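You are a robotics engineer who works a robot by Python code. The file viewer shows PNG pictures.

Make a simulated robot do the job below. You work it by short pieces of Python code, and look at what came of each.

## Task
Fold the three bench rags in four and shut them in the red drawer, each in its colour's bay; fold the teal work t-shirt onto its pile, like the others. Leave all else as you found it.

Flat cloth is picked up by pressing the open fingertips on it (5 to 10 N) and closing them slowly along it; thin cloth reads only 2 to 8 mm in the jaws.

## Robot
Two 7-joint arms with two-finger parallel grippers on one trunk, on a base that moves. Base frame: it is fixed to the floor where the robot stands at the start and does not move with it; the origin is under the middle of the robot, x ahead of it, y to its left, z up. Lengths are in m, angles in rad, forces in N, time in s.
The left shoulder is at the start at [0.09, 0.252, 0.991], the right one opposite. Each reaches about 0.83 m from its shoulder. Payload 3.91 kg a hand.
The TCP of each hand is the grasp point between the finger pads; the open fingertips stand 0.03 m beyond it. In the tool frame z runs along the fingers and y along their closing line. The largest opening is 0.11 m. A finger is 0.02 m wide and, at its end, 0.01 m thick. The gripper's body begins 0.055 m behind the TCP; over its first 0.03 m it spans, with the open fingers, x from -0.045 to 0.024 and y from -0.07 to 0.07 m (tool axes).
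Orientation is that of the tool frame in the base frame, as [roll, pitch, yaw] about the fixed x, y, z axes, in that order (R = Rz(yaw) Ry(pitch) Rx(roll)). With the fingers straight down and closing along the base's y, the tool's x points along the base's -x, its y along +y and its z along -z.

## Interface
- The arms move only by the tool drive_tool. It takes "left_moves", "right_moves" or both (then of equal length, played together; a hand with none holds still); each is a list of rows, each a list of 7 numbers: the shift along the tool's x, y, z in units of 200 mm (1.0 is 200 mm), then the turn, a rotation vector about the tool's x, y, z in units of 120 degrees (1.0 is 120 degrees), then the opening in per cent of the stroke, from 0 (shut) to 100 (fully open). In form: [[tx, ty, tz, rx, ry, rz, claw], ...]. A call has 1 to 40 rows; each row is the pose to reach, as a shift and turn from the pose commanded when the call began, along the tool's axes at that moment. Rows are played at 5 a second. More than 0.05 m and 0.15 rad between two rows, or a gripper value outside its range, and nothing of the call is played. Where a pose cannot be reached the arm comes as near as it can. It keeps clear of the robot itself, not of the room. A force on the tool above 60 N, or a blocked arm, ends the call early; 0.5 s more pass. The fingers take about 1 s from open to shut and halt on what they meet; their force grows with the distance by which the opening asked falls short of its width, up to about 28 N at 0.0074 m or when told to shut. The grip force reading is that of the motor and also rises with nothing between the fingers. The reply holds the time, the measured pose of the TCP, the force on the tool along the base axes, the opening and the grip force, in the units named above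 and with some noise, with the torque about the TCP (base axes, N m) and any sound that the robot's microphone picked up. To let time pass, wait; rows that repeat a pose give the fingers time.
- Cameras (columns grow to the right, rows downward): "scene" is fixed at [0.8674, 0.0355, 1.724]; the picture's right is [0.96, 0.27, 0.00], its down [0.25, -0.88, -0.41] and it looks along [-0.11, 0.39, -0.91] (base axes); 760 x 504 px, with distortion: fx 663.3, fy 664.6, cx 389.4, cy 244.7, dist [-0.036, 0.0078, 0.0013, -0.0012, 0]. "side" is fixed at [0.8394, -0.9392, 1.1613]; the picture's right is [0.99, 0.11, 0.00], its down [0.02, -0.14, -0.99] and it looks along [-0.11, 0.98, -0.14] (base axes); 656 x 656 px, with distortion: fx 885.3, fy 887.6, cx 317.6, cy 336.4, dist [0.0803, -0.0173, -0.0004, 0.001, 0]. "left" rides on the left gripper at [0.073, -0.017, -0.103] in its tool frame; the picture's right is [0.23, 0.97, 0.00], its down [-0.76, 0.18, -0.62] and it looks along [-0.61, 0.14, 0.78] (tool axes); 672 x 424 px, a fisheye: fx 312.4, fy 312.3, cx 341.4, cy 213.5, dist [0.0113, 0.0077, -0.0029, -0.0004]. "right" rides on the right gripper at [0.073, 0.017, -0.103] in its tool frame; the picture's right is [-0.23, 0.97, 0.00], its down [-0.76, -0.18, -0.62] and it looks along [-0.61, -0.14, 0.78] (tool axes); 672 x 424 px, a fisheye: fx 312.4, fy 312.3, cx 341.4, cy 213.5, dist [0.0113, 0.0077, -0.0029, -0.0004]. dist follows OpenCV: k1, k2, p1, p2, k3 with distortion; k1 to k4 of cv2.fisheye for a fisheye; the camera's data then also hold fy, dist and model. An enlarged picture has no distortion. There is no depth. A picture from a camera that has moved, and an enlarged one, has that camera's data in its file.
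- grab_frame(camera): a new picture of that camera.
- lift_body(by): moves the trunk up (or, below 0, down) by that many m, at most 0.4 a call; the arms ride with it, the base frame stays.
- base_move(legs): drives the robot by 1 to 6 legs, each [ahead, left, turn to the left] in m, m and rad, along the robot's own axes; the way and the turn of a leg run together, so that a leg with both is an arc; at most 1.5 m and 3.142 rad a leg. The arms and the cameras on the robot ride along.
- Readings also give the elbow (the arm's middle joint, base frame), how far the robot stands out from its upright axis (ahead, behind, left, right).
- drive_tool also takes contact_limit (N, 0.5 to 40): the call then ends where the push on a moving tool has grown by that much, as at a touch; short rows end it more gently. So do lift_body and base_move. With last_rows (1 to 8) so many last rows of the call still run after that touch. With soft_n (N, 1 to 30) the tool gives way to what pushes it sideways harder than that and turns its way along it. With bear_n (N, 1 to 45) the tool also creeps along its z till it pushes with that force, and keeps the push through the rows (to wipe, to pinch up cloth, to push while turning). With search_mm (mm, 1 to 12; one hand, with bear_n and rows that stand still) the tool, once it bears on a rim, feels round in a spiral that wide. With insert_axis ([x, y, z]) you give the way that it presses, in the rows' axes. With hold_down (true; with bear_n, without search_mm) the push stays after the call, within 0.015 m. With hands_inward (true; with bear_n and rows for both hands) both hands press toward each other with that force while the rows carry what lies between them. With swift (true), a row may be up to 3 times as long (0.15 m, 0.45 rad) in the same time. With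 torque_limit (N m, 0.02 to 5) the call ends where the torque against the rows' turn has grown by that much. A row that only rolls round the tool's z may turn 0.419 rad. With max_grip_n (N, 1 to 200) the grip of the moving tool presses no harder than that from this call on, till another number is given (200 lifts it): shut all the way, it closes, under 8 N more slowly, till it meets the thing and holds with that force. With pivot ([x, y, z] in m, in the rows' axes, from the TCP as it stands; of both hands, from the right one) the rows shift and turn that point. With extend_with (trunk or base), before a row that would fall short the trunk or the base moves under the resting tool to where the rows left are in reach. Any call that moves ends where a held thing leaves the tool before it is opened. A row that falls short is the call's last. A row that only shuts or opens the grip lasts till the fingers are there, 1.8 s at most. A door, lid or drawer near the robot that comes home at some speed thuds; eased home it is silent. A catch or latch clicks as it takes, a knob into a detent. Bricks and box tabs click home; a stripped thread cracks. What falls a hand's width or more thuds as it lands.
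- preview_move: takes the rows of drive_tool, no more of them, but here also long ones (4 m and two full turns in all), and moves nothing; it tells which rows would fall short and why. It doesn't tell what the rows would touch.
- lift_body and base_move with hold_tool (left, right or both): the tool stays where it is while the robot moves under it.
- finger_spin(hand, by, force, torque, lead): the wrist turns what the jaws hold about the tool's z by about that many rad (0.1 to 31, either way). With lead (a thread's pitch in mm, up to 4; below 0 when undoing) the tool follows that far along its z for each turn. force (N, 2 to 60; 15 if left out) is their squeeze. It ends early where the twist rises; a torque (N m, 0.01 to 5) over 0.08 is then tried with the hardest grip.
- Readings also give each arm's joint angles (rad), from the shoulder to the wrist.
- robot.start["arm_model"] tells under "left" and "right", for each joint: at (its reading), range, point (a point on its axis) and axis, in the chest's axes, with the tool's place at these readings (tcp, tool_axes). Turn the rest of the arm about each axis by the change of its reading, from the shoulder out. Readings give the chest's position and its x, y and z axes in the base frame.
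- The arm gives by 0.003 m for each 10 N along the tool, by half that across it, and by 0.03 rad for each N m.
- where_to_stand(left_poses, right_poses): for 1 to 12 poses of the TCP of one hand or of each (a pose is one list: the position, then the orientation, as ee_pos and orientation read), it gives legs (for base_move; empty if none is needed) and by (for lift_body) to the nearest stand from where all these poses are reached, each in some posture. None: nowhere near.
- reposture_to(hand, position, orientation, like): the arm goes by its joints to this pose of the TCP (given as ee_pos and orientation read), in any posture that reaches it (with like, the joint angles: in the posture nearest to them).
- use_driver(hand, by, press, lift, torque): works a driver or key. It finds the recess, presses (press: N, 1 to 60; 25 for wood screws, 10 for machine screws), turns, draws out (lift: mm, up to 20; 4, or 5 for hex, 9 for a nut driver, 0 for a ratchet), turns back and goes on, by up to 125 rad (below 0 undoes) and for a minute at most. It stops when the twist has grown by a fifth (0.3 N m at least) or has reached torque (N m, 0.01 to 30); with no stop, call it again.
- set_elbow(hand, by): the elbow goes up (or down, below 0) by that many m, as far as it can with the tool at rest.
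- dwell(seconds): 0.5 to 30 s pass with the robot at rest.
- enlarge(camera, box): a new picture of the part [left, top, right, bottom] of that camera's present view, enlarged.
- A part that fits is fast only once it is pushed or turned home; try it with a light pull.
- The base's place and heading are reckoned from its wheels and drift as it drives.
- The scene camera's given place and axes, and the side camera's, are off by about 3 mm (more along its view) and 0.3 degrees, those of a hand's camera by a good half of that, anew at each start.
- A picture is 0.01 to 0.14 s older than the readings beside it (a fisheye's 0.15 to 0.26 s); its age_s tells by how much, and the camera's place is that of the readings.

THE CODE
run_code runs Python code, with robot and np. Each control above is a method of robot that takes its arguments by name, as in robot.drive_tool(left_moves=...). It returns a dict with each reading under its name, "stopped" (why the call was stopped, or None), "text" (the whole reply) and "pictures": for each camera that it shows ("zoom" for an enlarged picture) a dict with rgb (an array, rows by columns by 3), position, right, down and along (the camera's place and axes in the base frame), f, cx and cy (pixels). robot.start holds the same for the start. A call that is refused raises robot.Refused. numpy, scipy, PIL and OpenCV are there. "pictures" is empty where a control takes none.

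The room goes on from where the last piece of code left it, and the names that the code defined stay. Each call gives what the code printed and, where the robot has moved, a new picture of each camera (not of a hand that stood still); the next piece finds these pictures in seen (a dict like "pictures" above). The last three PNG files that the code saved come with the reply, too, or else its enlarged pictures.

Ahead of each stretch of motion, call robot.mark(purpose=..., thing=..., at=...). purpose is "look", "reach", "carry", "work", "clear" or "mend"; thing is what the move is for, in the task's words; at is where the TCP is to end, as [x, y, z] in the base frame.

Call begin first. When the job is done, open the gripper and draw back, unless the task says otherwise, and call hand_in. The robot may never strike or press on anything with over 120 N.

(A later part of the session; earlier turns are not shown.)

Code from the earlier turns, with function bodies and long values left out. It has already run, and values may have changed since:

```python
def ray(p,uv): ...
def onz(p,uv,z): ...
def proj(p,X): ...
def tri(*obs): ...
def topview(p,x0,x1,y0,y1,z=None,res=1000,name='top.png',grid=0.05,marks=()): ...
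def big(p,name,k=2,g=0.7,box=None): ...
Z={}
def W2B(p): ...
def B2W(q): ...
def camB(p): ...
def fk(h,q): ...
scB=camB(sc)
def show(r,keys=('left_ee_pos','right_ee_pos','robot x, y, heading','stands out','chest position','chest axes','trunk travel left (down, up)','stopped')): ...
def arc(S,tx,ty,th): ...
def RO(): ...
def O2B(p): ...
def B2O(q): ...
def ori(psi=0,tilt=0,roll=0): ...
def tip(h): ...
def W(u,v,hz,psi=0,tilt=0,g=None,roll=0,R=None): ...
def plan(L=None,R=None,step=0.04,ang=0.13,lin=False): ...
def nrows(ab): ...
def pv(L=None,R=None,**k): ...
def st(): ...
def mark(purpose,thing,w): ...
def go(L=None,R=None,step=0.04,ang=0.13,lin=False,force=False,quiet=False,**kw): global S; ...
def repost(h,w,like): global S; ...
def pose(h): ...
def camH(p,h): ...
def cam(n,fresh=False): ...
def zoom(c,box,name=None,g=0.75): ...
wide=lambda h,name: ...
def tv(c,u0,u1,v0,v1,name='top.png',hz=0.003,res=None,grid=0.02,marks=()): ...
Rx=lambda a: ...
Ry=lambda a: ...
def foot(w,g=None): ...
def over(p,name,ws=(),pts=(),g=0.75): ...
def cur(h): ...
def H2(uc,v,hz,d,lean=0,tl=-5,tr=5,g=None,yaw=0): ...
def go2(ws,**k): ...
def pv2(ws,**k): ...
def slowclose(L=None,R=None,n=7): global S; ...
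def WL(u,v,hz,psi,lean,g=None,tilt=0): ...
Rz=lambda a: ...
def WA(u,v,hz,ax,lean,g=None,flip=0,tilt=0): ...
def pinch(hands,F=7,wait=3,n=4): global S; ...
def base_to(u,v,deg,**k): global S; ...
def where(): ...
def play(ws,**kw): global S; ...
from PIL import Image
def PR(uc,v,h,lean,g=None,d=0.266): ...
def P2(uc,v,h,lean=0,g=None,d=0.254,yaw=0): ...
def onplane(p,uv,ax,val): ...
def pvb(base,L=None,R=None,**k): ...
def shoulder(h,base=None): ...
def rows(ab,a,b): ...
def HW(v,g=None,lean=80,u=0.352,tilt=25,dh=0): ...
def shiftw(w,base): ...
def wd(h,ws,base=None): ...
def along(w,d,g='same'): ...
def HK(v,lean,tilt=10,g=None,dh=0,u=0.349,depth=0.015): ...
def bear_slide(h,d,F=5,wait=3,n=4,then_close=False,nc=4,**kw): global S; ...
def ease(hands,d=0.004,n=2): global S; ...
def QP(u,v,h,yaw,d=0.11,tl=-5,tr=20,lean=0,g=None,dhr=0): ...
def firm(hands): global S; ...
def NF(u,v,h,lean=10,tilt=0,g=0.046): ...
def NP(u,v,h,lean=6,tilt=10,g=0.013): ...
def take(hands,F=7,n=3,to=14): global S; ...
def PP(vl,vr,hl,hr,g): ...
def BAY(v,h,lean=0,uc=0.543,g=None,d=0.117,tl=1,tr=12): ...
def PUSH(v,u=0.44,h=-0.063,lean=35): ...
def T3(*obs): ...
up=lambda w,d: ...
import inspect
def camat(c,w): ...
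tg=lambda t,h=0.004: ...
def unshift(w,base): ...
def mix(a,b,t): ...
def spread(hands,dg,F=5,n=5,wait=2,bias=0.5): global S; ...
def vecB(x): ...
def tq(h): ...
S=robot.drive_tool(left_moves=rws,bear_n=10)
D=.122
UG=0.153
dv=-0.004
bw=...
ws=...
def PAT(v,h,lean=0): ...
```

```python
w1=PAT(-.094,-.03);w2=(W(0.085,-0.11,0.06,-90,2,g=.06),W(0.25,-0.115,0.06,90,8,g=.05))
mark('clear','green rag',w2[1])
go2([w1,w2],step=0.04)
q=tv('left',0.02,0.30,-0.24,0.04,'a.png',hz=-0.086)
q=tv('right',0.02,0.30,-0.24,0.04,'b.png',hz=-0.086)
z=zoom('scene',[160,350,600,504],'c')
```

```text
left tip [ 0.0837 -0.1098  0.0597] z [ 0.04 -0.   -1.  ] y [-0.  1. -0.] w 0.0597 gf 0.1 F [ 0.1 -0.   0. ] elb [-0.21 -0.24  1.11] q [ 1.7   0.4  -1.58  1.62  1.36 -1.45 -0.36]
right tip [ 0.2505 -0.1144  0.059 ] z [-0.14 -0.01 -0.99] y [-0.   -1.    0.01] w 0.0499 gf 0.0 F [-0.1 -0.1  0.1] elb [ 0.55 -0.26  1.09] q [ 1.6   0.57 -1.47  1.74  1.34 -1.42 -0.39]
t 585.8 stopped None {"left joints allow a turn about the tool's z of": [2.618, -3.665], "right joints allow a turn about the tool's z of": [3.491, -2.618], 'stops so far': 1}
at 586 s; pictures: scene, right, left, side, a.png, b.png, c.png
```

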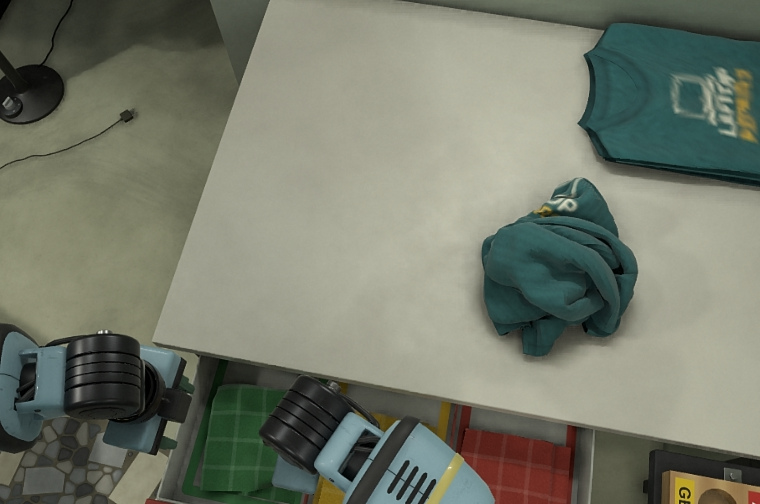

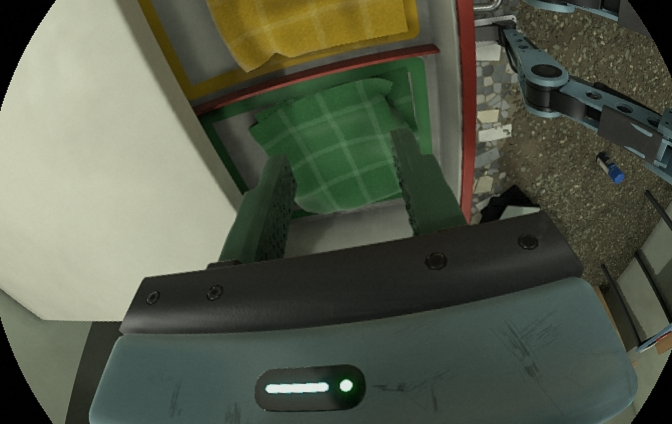

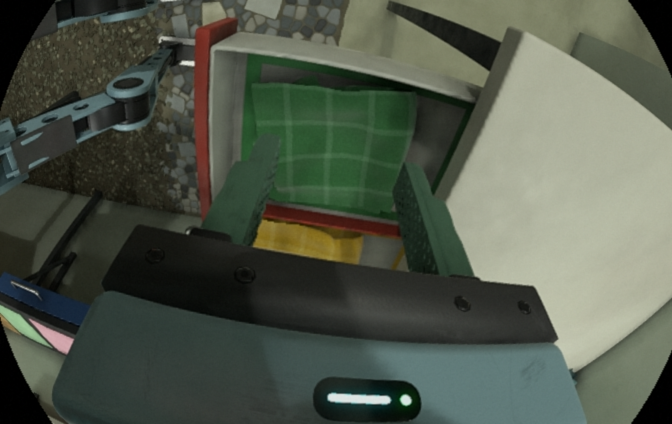

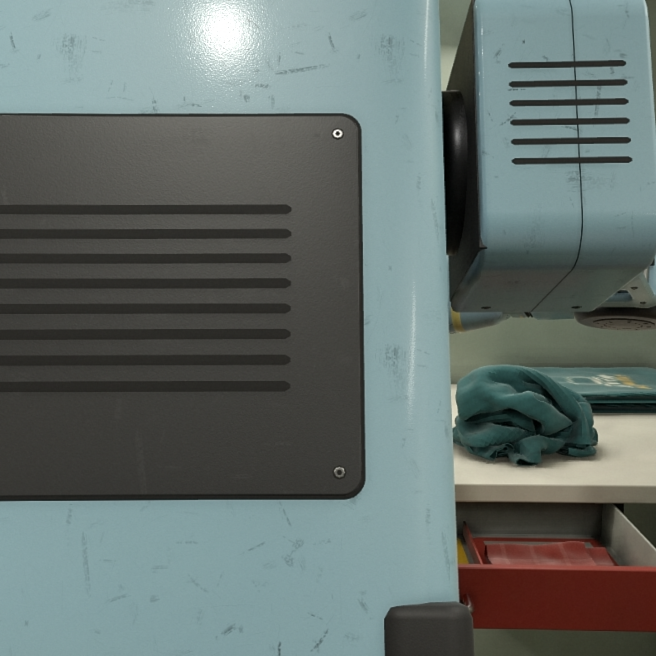

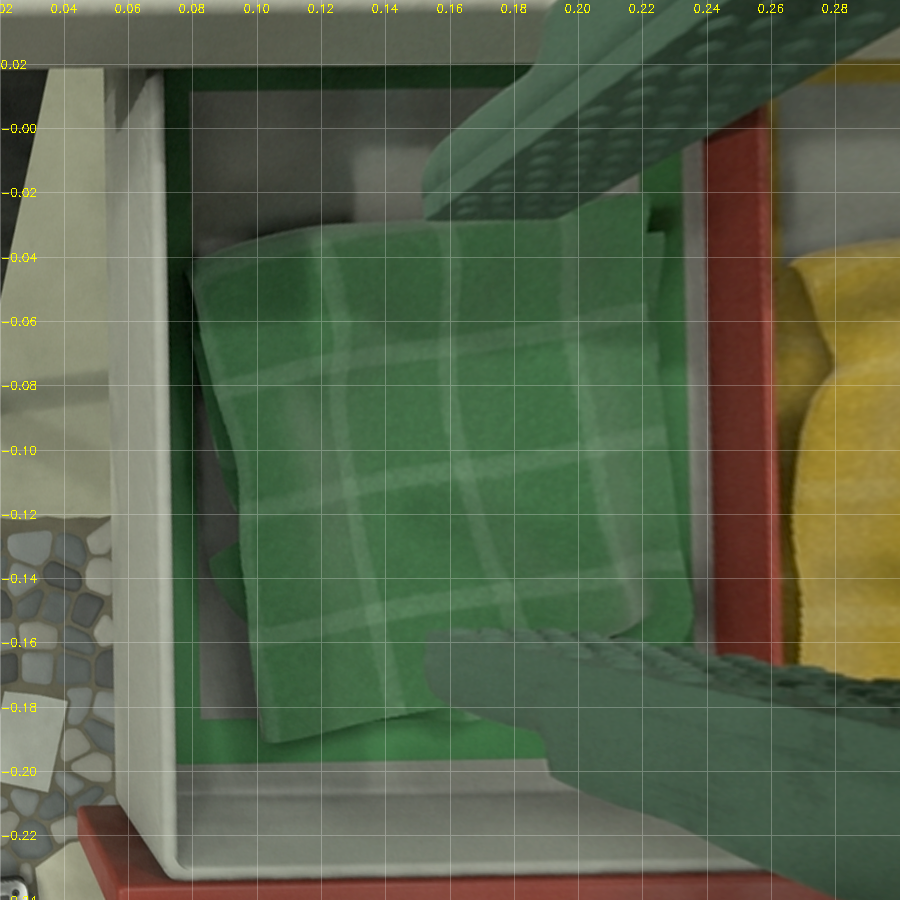

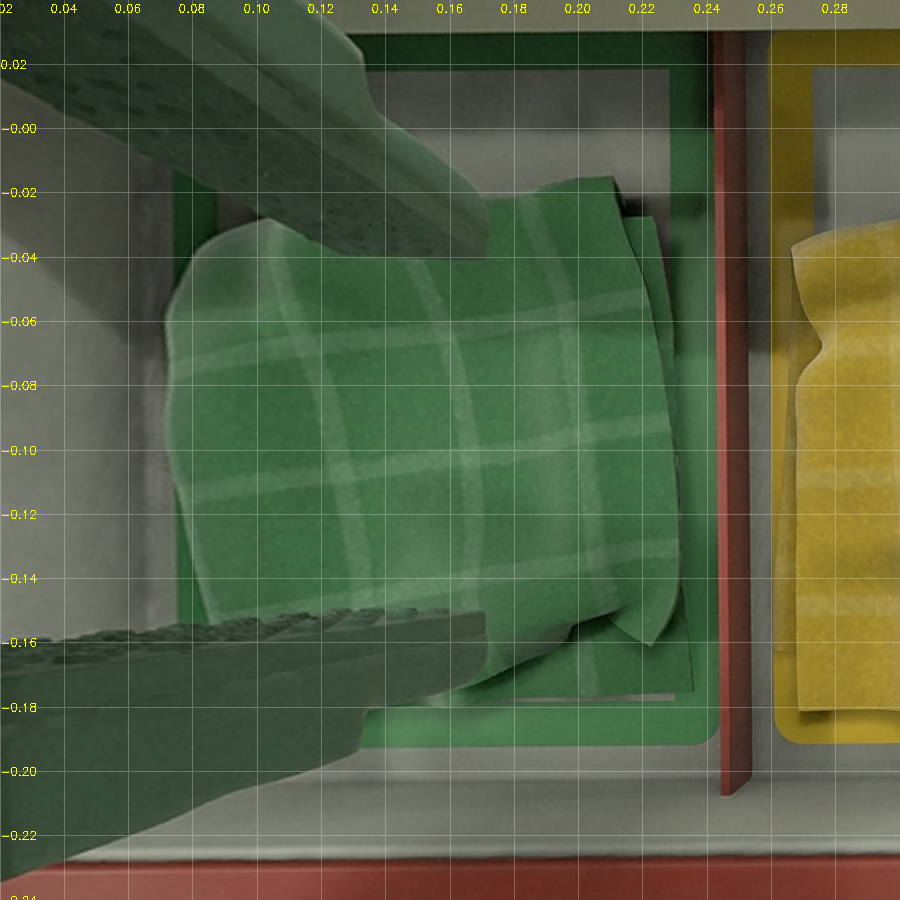

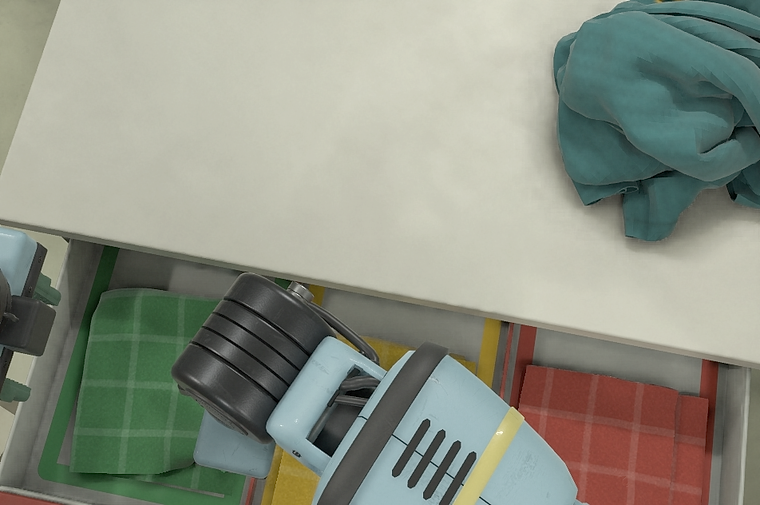

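```python
z=zoom('scene',[560,5,760,200],'a')
z=zoom('side',[540,345,656,430],'b')
z=zoom('scene',[465,165,655,365],'c')
print(O2B(np.array([0.8674,0.0355,1.724])),O2B(np.array([0.8394,-0.9392,1.1613])))
```

```text
[ 0.3728 -0.2046  1.724 ] [ 0.2319 -1.1694  1.1613]
at 586 s; pictures: a.png, b.png, c.png
```

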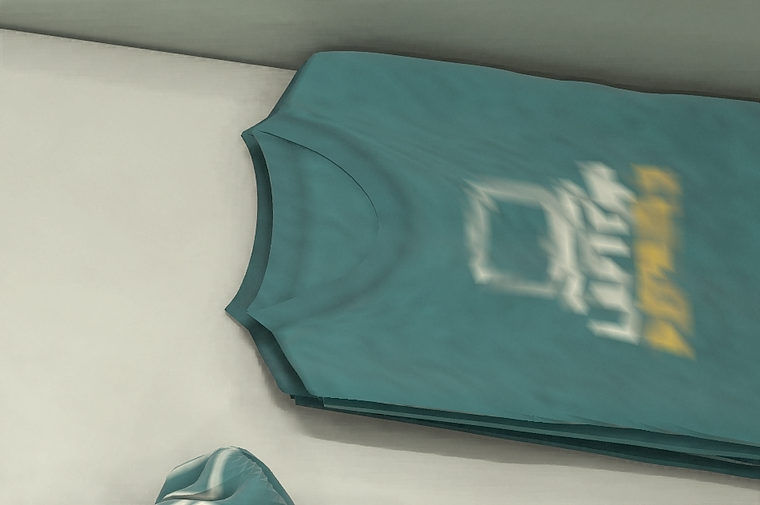

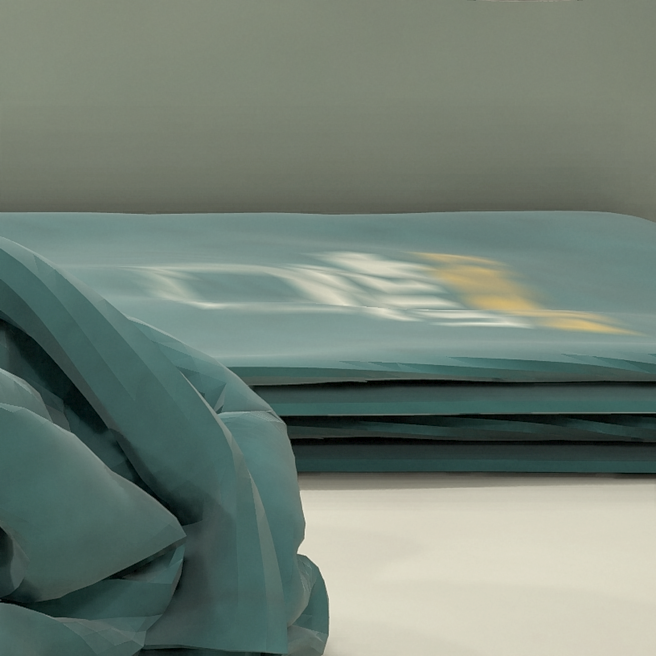

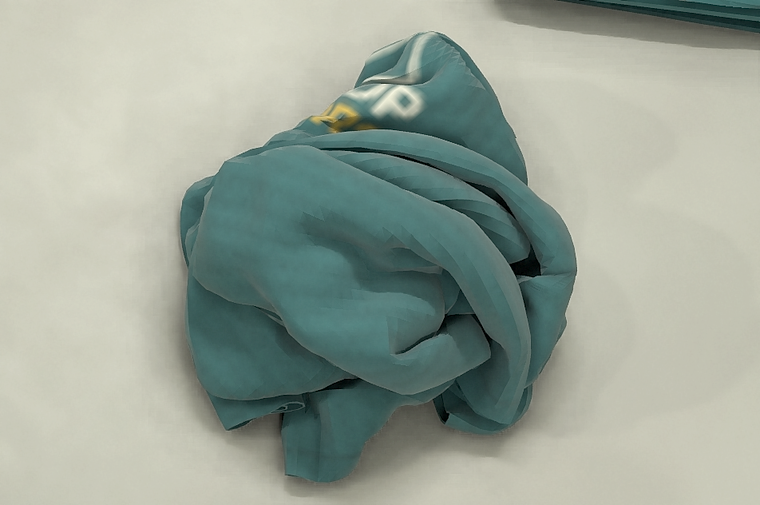

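```python
g=.026
Rs=[WL(.35,-.20,.055,90,14,g=g,tilt=4),WL(.425,-.275,.015,90,27,g=g),WL(.44,-.275,-.045,90,34,g=g),PUSH(-.25)]
Ls=[mix(cur('left'),W(0.04,-0.13,0.17,-90,0,g=.05),t) for t in (.35,.7,.9,1)]
mark('reach','red drawer',PUSH(-.25))
go(L=Ls,R=Rs,step=0.035,quiet=True)
mark('work','red drawer',PUSH(-.028))
go(R=[PUSH(-.085)],step=0.022)
go(R=[PUSH(-.042)],step=0.009,contact_limit=9,quiet=True)
if not S['stopped']: go(R=[PUSH(-.018)],step=0.003,contact_limit=9)
print(S['text'])
```

```text
PREVIEW right hand would fall short: row 7, 8 (row 7: joint 4 at its end (1 is at the shoulder); short by 0.026 m and 0.052 rad; another posture of the arm reaches the last pose; with extend_with the robot looks for a place from which the rows are in reach)
Traceback (most recent call last):
  File "code223", line 5, in <module>
    go(L=Ls,R=Rs,step=0.035,quiet=True)
    ~~^^^^^^^^^^^^^^^^^^^^^^^^^^^^^^^^^
  File "code15", line 9, in go
    if not force: raise RuntimeError('not in reach')
                  ^^^^^^^^^^^^^^^^^^^^^^^^^^^^^^^^^^
RuntimeError: not in reach
at 586 s; pictures: scene, side
```

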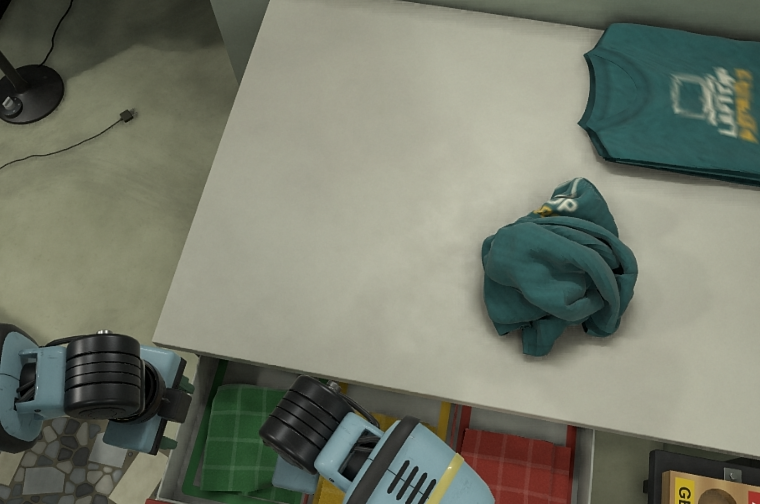

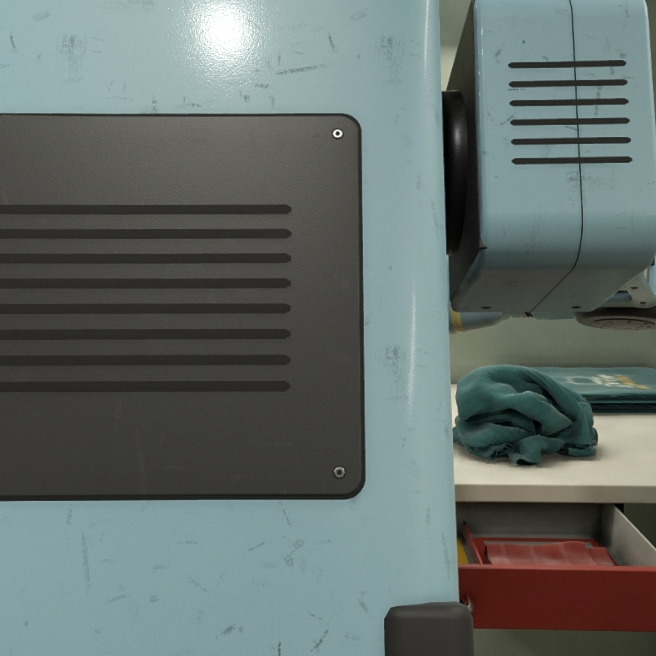

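```python
U=.245
Rs=[WL(.248,-.20,.045,90,10,g=g,tilt=4),WL(U,-.262,.012,90,22,g=g),WL(U,-.268,-.04,90,31,g=g),PUSH(-.25,U)]
Ls=[mix(cur('left'),W(0.02,-0.13,0.17,-90,0,g=.05),t) for t in (.35,.7,.9,1)]
print(wd('right',Rs))
mark('reach','red drawer',PUSH(-.25,U))
go(L=Ls,R=Rs,step=0.035,quiet=True)
mark('work','red drawer',PUSH(-.028,U))
go(R=[PUSH(-.085,U)],step=0.022)
go(R=[PUSH(-.045,U)],step=0.009,contact_limit=9,quiet=True)
if not S['stopped']: go(R=[PUSH(-.018,U)],step=0.003,contact_limit=9)
print(S['text'])
```

```text
[0.358, 0.308, 0.332, 0.358]
left tip [ 0.0201 -0.13    0.1699] z [ 0.01 -0.   -1.  ] y [-0.  1. -0.] w 0.0496 gf 0.1 F [ 0.   0.1 -0.2] elb [-0.27 -0.26  1.17] q [ 1.87  0.6  -1.48  1.84  1.53 -1.63 -0.35]
right tip [ 0.2448 -0.0855 -0.0624] z [-0.    0.57 -0.82] y [ 0.   -0.82 -0.57] w 0.0255 gf 0.1 F [-0.2 -1.1 -0.8] elb [ 0.52 -0.27  1.04] q [ 1.48  0.46 -1.86  1.76  0.38 -1.21  0.14]
t 590.0 stopped None {"right joints allow a turn about the tool's z of": [4.189, -3.665], 'stops so far': 1}
STOPPED stopped in row 10 (right hand): the force on the tool changed by as much as was asked; the commanded pose now lies on the row's line, as far along as the tool got
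left tip [ 0.02   -0.1307  0.1704] z [ 0.01  0.   -1.  ] y [-0.  1.  0.] w 0.0496 gf 0.0 F [ 0.1 -0.1 -0.2] elb [-0.27 -0.26  1.17] q [ 1.87  0.6  -1.48  1.84  1.53 -1.63 -0.35]
right tip [ 0.2447 -0.0269 -0.0623] z [-0.01  0.57 -0.82] y [-0.   -0.82 -0.57] w 0.0252 gf 0.1 F [-0.7 -4.4  1.3] elb [ 0.5  -0.25  1.05] q [ 1.52  0.41 -1.83  1.55  0.48 -1.08  0.03]
t 594.5 stopped stopped in row 10 (right hand): the force on the tool changed by as much as was asked; the commanded pose now lies on the row's line, as far along as the tool got {"right joints allow a turn about the tool's z of": [4.189, -3.665], 'heard': 'thud', 'stops so far': 1, 'stopped in row 10 (right hand)': "the force on the tool changed by as much as was asked; the commanded pose now lies on the row's line, as far along as the tool got"}
clock: 594.5
left_ee_pos: [0.495, 0.0684, 0.9984]
left_orientation: [3.141, 0.007, -3.023]
left_wrist_force: [0.1, -0.1, -0.2]
left_torque: [0.01, 0.01, 0.0]
left_width: 0.0496
left_finger_force: 0.0
left_joint angles: [1.873, 0.599, -1.482, 1.84, 1.532, -1.628, -0.347]
left_elbow: [0.2329, -0.0958, 1.17]
right_ee_pos: [0.7169, 0.1775, 0.7603]
right_orientation: [-2.533, 0.005, 0.119]
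right_wrist_force: [-0.2, -4.5, 1.3]
right_torque: [0.0, 0.01, 0.05]
right_width: 0.0252
right_finger_force: 0.1
right_joint angles: [1.518, 0.408, -1.831, 1.553, 0.48, -1.079, 0.033]
right_elbow: [1.0, 0.0009, 1.0502]
right joints allow a turn about the tool's z of: [4.189, -3.665]
trunk travel left (down, up): [-0.446, 0.069]
robot x, y, heading: [0.6907, -0.3818, 1.697]
stands out: [0.58, 0.28, 0.48, 0.43]
chest position: [0.6854, -0.3487, 1.1944]
chest axes: [[-0.1231, 0.9239, -0.3624], [-0.9912, -0.1321, -0.0001], [-0.048, 0.3592, 0.932]]
heard: thud
stops so far: 1
stopped in row 10 (right hand): the force on the tool changed by as much as was asked; the commanded pose now lies on the row's line, as far along as the tool got
at 595 s; pictures: scene, right, left, side
```

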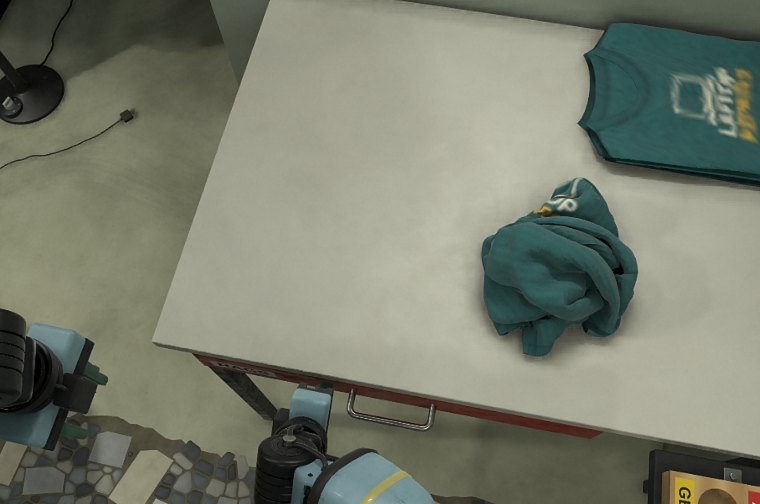

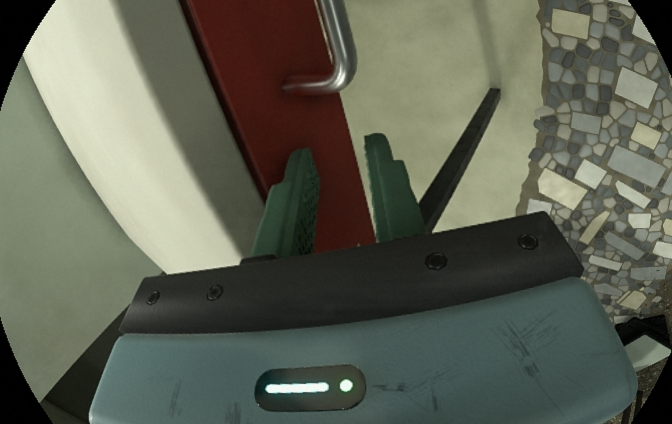

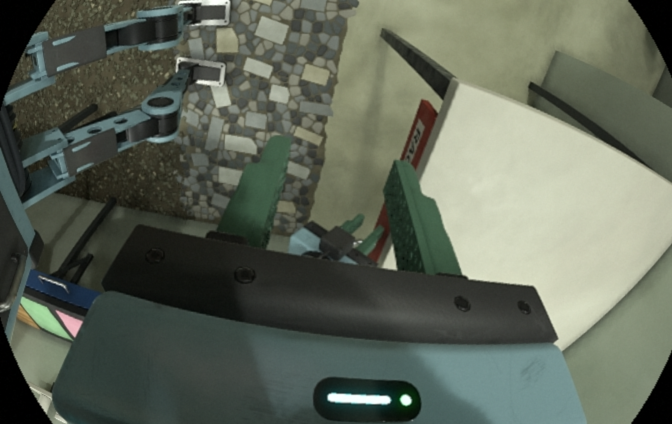

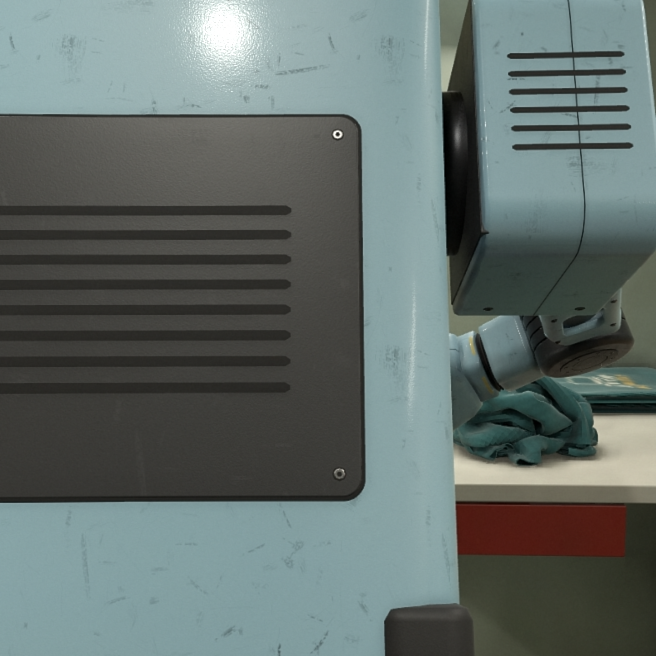

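```python
p=cam('scene',True)
a=scB['rgb'][370:445,335:610];b=p['rgb'][370:445,335:610]
Image.fromarray(np.vstack([a,b])).resize((1100,600),Image.LANCZOS).save('a.png')
z=zoom('left',[0,0,260,260],'b')
print(robot.start.keys())
print(robot.start['text'] if 'text' in robot.start else '')
import json
print(json.dumps(robot.start['arm_model']['right'])[:1500])
```

```text
dict_keys(['stopped', 'text', 'clock', 'left_ee_pos', 'left_orientation', 'left_wrist_force', 'left_torque', 'left_width', 'left_finger_force', 'left_joint angles', 'left_elbow', 'right_ee_pos', 'right_orientation', 'right_wrist_force', 'right_torque', 'right_width', 'right_finger_force', 'right_joint angles', 'right_elbow', 'trunk travel left (down, up)', 'robot x, y, heading', 'stands out', 'chest position', 'chest axes', 'pictures', 'arm_model'])
clock: 0.0
left_ee_pos: [0.409, 0.4125, 0.8593]
left_orientation: [-3.142, -0.009, -3.14]
left_wrist_force: [0.0, 0.0, 0.0]
left_torque: [0.0, 0.0, 0.0]
left_width: 0.1099
left_finger_force: 0.1
left_joint angles: [1.278, 1.279, -0.312, 2.129, 1.559, -1.997, 0.695]
left_elbow: [0.1751, 0.5682, 0.925]
right_ee_pos: [0.4992, 0.0013, 0.9631]
right_orientation: [-3.131, 0.002, 3.141]
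right_wrist_force: [0.0, 0.0, 0.0]
right_torque: [0.0, 0.0, 0.0]
right_width: 0.1099
right_finger_force: 0.0
right_joint angles: [2.264, 0.122, -1.147, 1.503, -1.541, 2.016, -1.744]
right_elbow: [0.422, -0.266, 1.023]
trunk travel left (down, up): [-0.249, 0.265]
robot x, y, heading: [-0.0008, -0.0016, -0.006]
stands out: [0.54, 0.32, 0.64, 0.34]
chest position: [0.0735, -0.0, 1.0025]
chest axes: [[0.8065, 0.0, -0.5912], [0.0, 1.0, 0.0], [0.5912, 0.0, 0.8065]]
{"at": [2.26282, 0.12305, -1.14633, 1.5029, -1.54147, 2.01498, -1.74428], "range": [[-1.15192, 2.96706], [-0.40143, 2.56563], [-2.56563, 2.56563], [0.03491, 2.51327], [-2.86234, 2.86234], [-2.00713, 2.00713], [-3.00197, 3.00197]], "point": [[0.02, -0.182, 0.0], [0.02, -0.252, 0.0], [0.0963, -0.2643, 0.0632], [0.269, -0.2657, 0.2224], [0.28, -0.1834, 0.2829], [0.254, 0.0034, 0.3729], [0.2866, 0.0028, 0.3286]], "axis": [[0.0, -1.0, 0.0], [0.6381, 0.0, -0.7699], [0.7641, -0.1227, 0.6333], [-0.6204, -0.4088, 0.6693], [-0.1245, 0.8939, 0.4306], [-0.7922, 0.1717, -0.5856], [0.593, -0.0104, -0.8052]], "slides": [false, false, false, false, false, false, false], "tcp": [0.3666, 0.0014, 0.2199], "tool_axes": [[-0.8052, -0.0009, -0.593], [0.0055, 0.9999, -0.0089], [0.593, -0.0104, -0.8052]]}
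at 595 s; pictures: a.png, b.png
```

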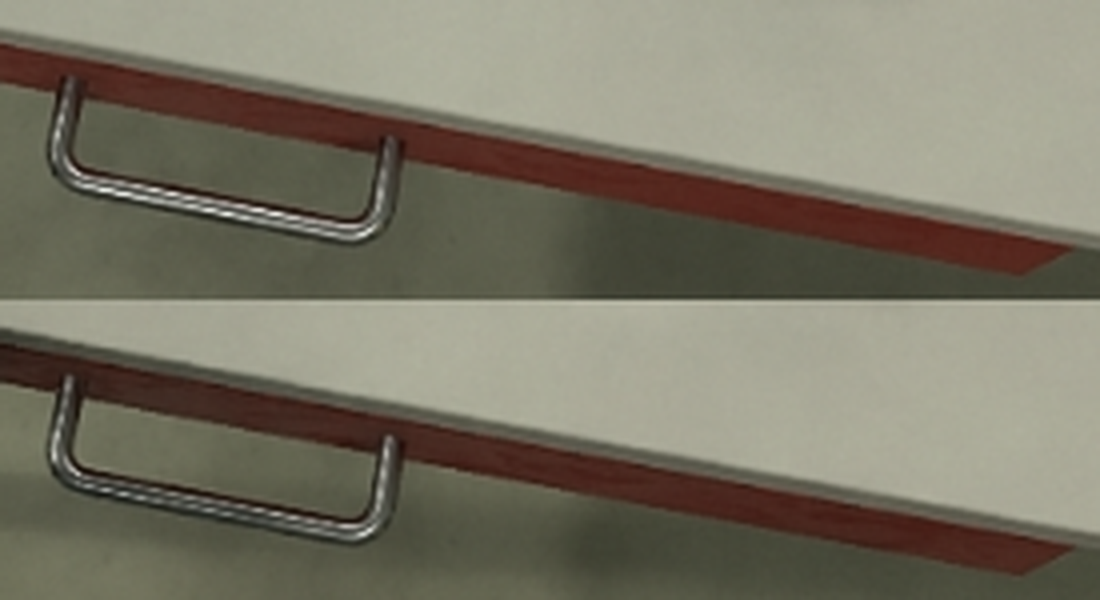

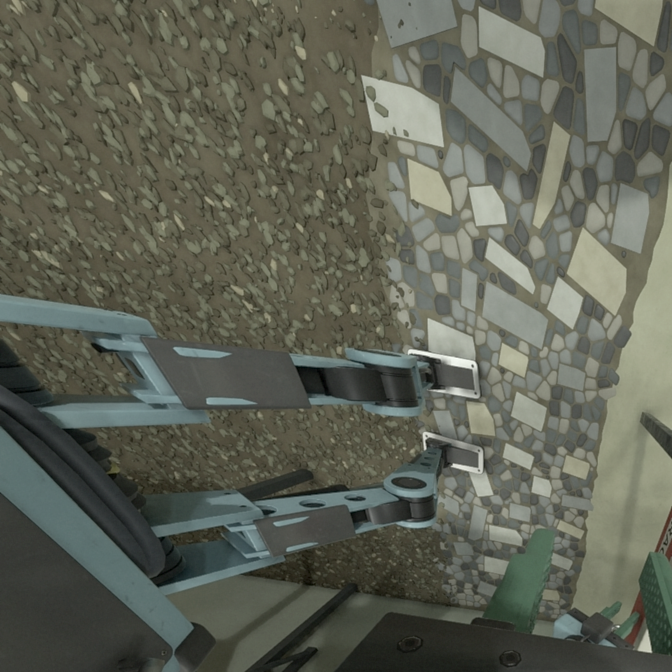

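```python
z=zoom('side',[452,385,605,475],'a')
z=zoom('scene',[480,290,640,365],'b')
q=tv('scene',0.50,0.96,0.32,0.78,'c.png',hz=0.033)
p=cam('side',True)
sc=cam('scene',True)
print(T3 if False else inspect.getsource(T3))
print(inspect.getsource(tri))
```

```text
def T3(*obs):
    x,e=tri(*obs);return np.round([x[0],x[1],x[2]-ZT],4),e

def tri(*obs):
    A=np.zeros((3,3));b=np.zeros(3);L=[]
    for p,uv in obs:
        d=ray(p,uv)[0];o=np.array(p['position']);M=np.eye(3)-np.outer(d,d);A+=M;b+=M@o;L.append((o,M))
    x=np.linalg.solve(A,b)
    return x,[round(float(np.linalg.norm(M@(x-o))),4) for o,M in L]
at 595 s; pictures: a.png, b.png, c.png
```

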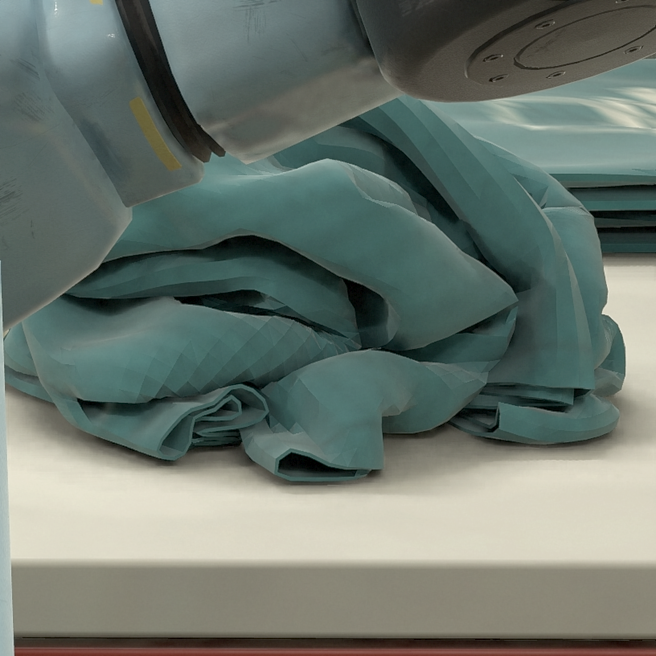

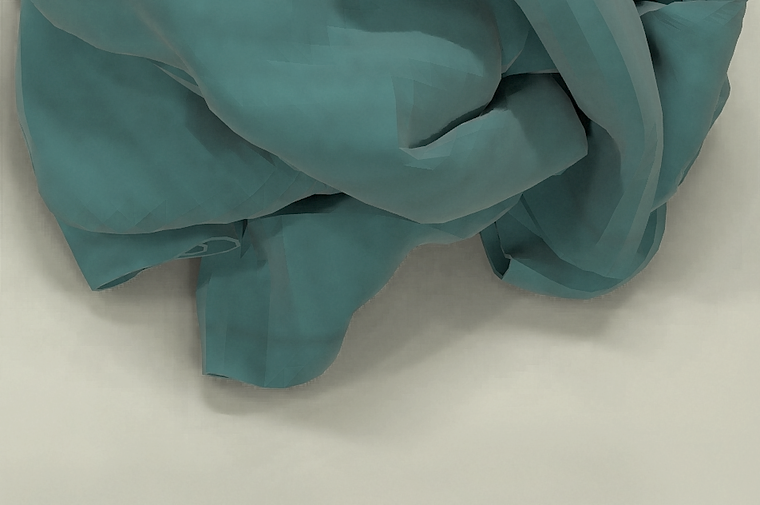

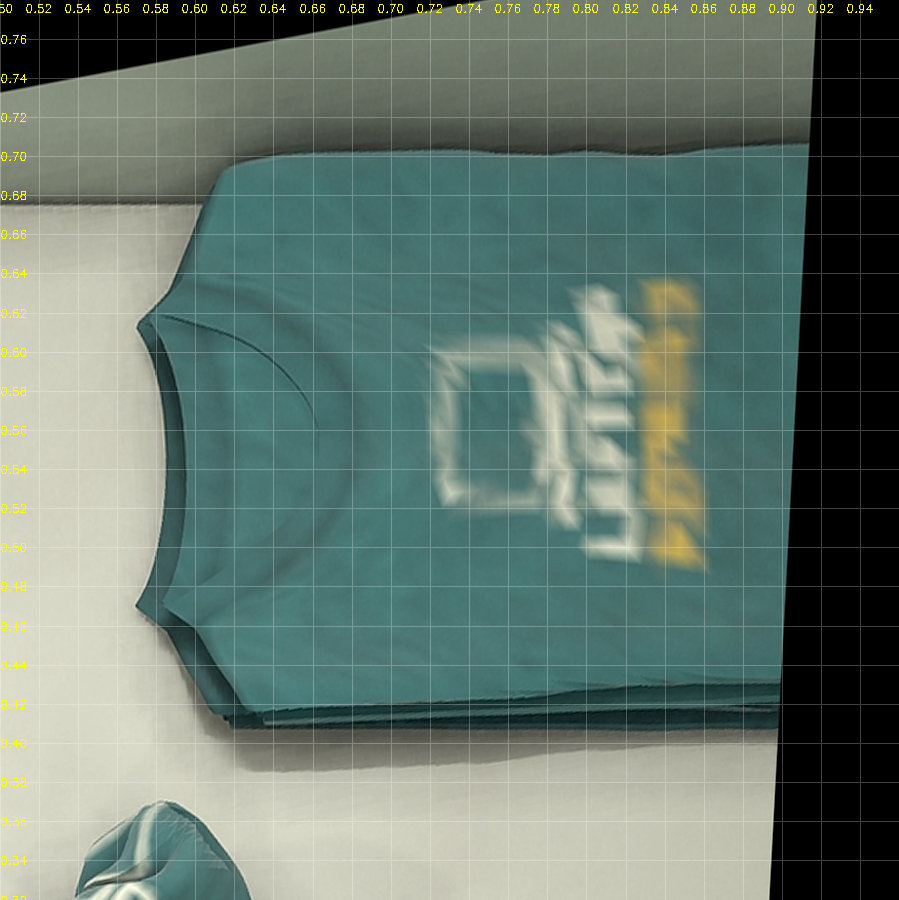

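```python
q=tv('scene',0.42,0.74,0.04,0.36,'a.png',hz=0.012)
Z['heap0']=zoom('scene',[465,165,655,365])
```

```text
at 595 s; pictures: a.png
```

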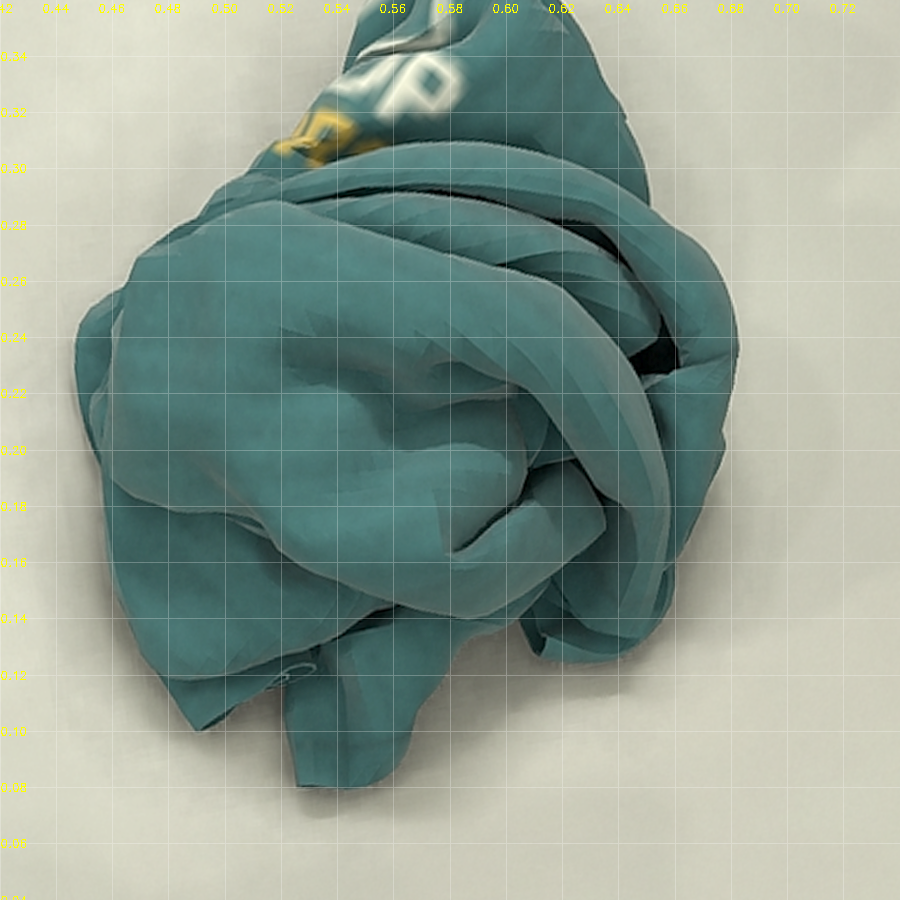

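```python
S3=(0.10,-0.33,-25)
tR=W(0.536,0.093,0.005,0,15,g=.058)
R1=shiftw(W(0.53,0.05,0.11,12,15,g=.058),S3);print(R1[0])
mark('reach','teal work t-shirt',tR)
go(R=[PUSH(-.06,U),WL(.27,-.085,.02,78,25,g=.04),R1],quiet=True)
base_to(*S3)
go(R=[along(tR,-0.05)])
q=tv('right',0.44,0.64,0.02,0.22,'a.png',hz=0.01,grid=0.01)
over(cam('right',True),'b',[tR])
z=zoom('right',[200,40,480,240],'c')
```

```text
[ 0.3776 -0.0768  0.932 ]
base [  0.097  -0.327 -24.7  ] None None
left tip [0.1841 0.1539 0.17  ] z [ 0.01 -0.   -1.  ] y [ 0.43  0.9  -0.  ] w 0.0496 gf 0.0 F [ 0.3 -0.1 -0.2] elb [-0.14  0.16  1.17] q [ 1.87  0.6  -1.48  1.84  1.53 -1.63 -0.35]
right tip [0.536  0.0787 0.0532] z [-0.    0.26 -0.97] y [-1.  0.  0.] w 0.0583 gf 0.1 F [-0.4  0.6 -0.2] elb [ 0.64 -0.27  1.1 ] q [ 1.56  0.81 -1.42  1.72  1.17 -1.25  0.5 ]
t 600.2 stopped None {"right joints allow a turn about the tool's z of": [2.618, -3.491], 'stops so far': 1}
at 600 s; pictures: scene, right, left, side, a.png, b.png, c.png
```

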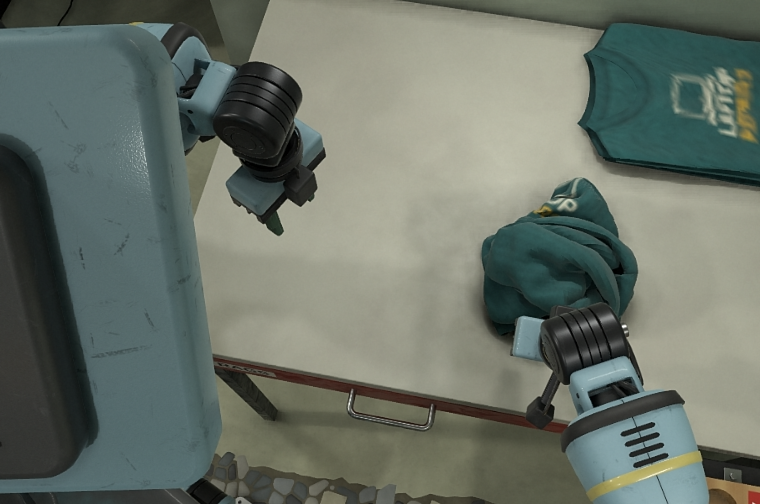

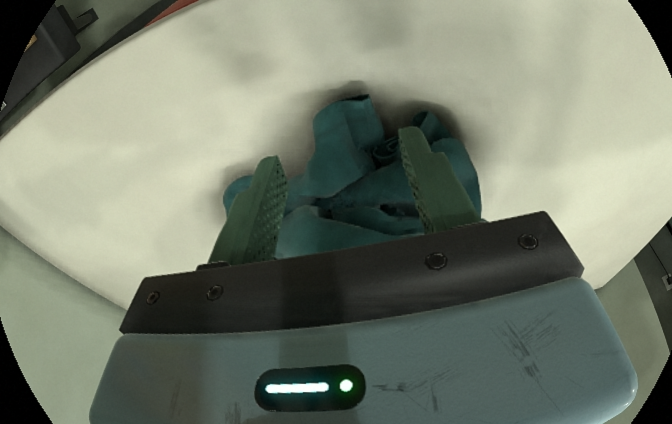

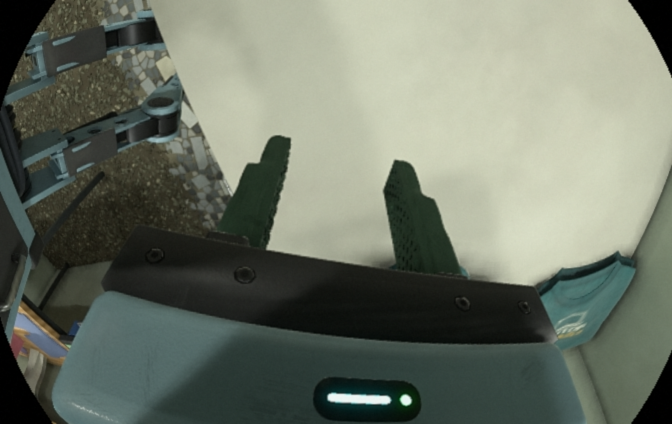

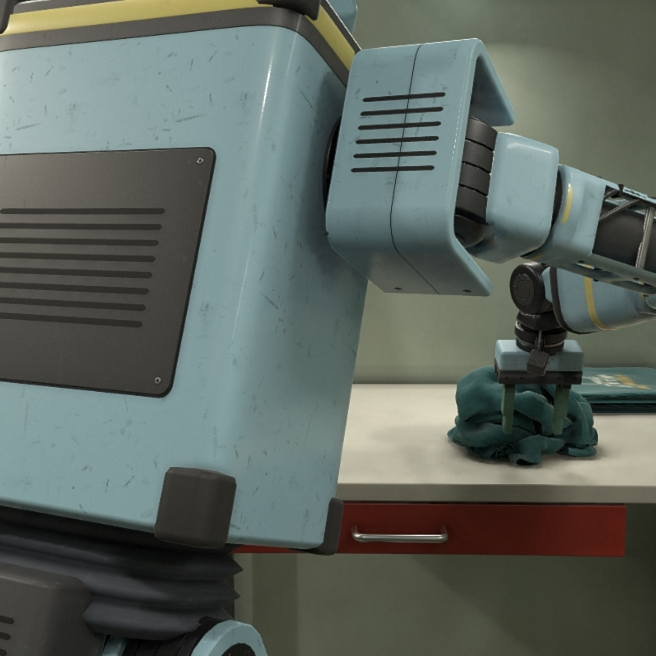

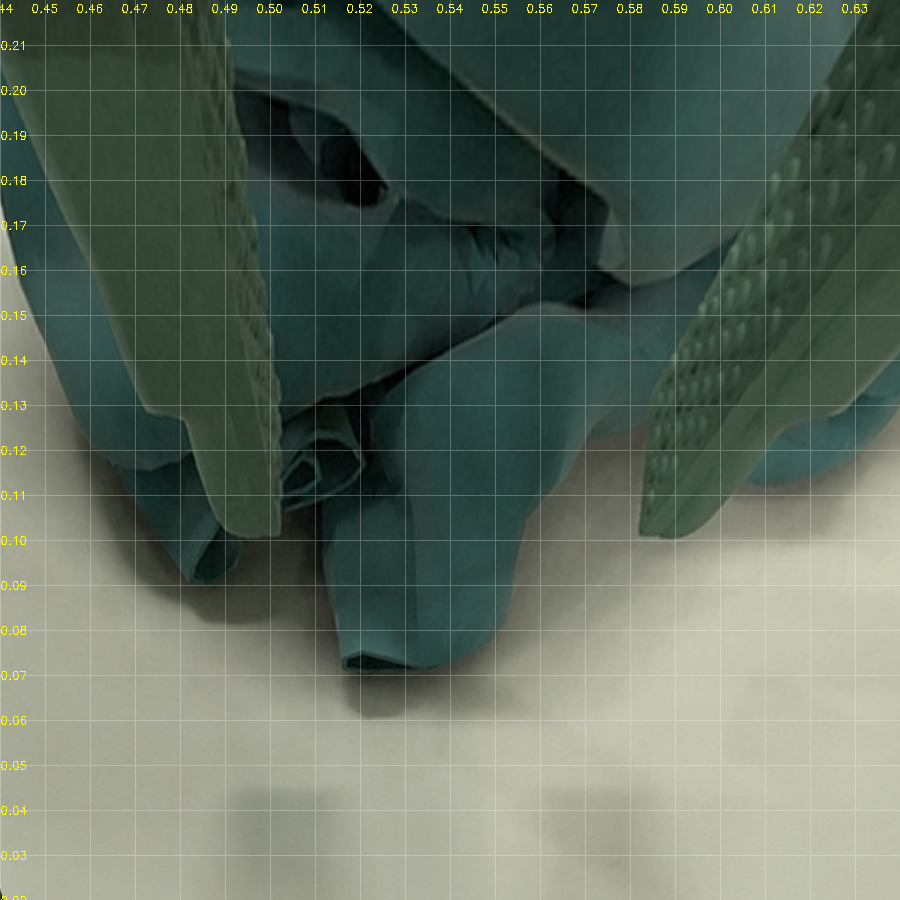

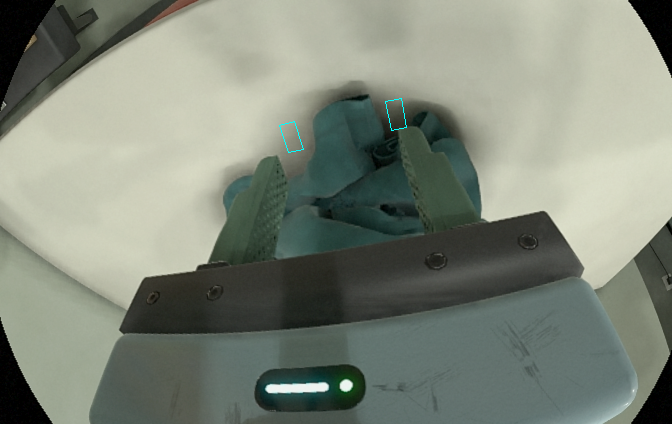

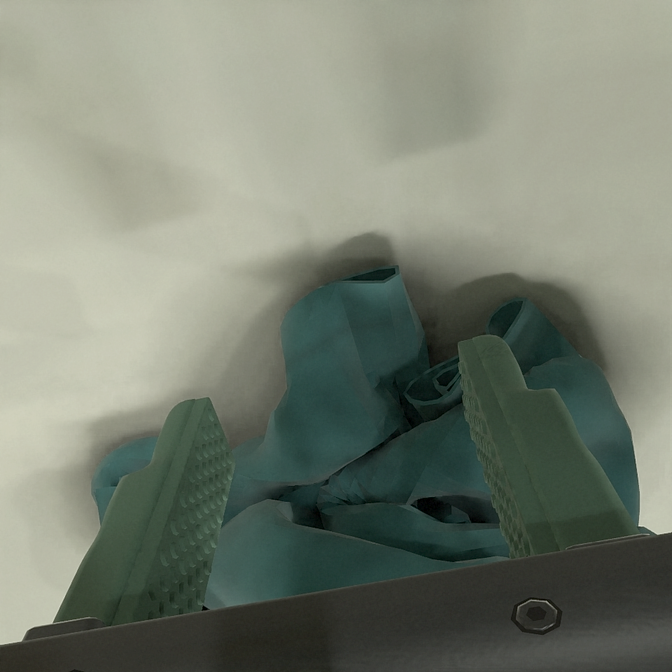

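```python
import time
print(where())
```

```text
[  0.097  -0.327 -24.7  ]
at 600 s; pictures: none, as the robot has not moved
```

```python
st()
ps=cam('scene',True);Image.fromarray(ps['rgb']).save('a.png')
pr=cam('right',True);over(pr,'b',[W(0.534,0.088,0.005,0,15,g=.058)])
tv('scene',0.35,1.03,0.0,0.72,'c.png',hz=0.03,grid=0.05);
```

```text
left tip [0.1841 0.1539 0.17  ] z [ 0.01 -0.   -1.  ] y [ 0.43  0.9  -0.  ] w 0.0496 gf 0.0 F [ 0.3 -0.1 -0.2] elb [-0.14  0.16  1.17] q [ 1.87  0.6  -1.48  1.84  1.53 -1.63 -0.35]
right tip [0.536  0.0787 0.0532] z [-0.    0.26 -0.97] y [-1.  0.  0.] w 0.0583 gf 0.1 F [-0.4  0.6 -0.2] elb [ 0.64 -0.27  1.1 ] q [ 1.56  0.81 -1.42  1.72  1.17 -1.25  0.5 ]
t 600.2 stopped None {"right joints allow a turn about the tool's z of": [2.618, -3.491], 'stops so far': 1}
at 600 s; pictures: a.png, b.png, c.png
```

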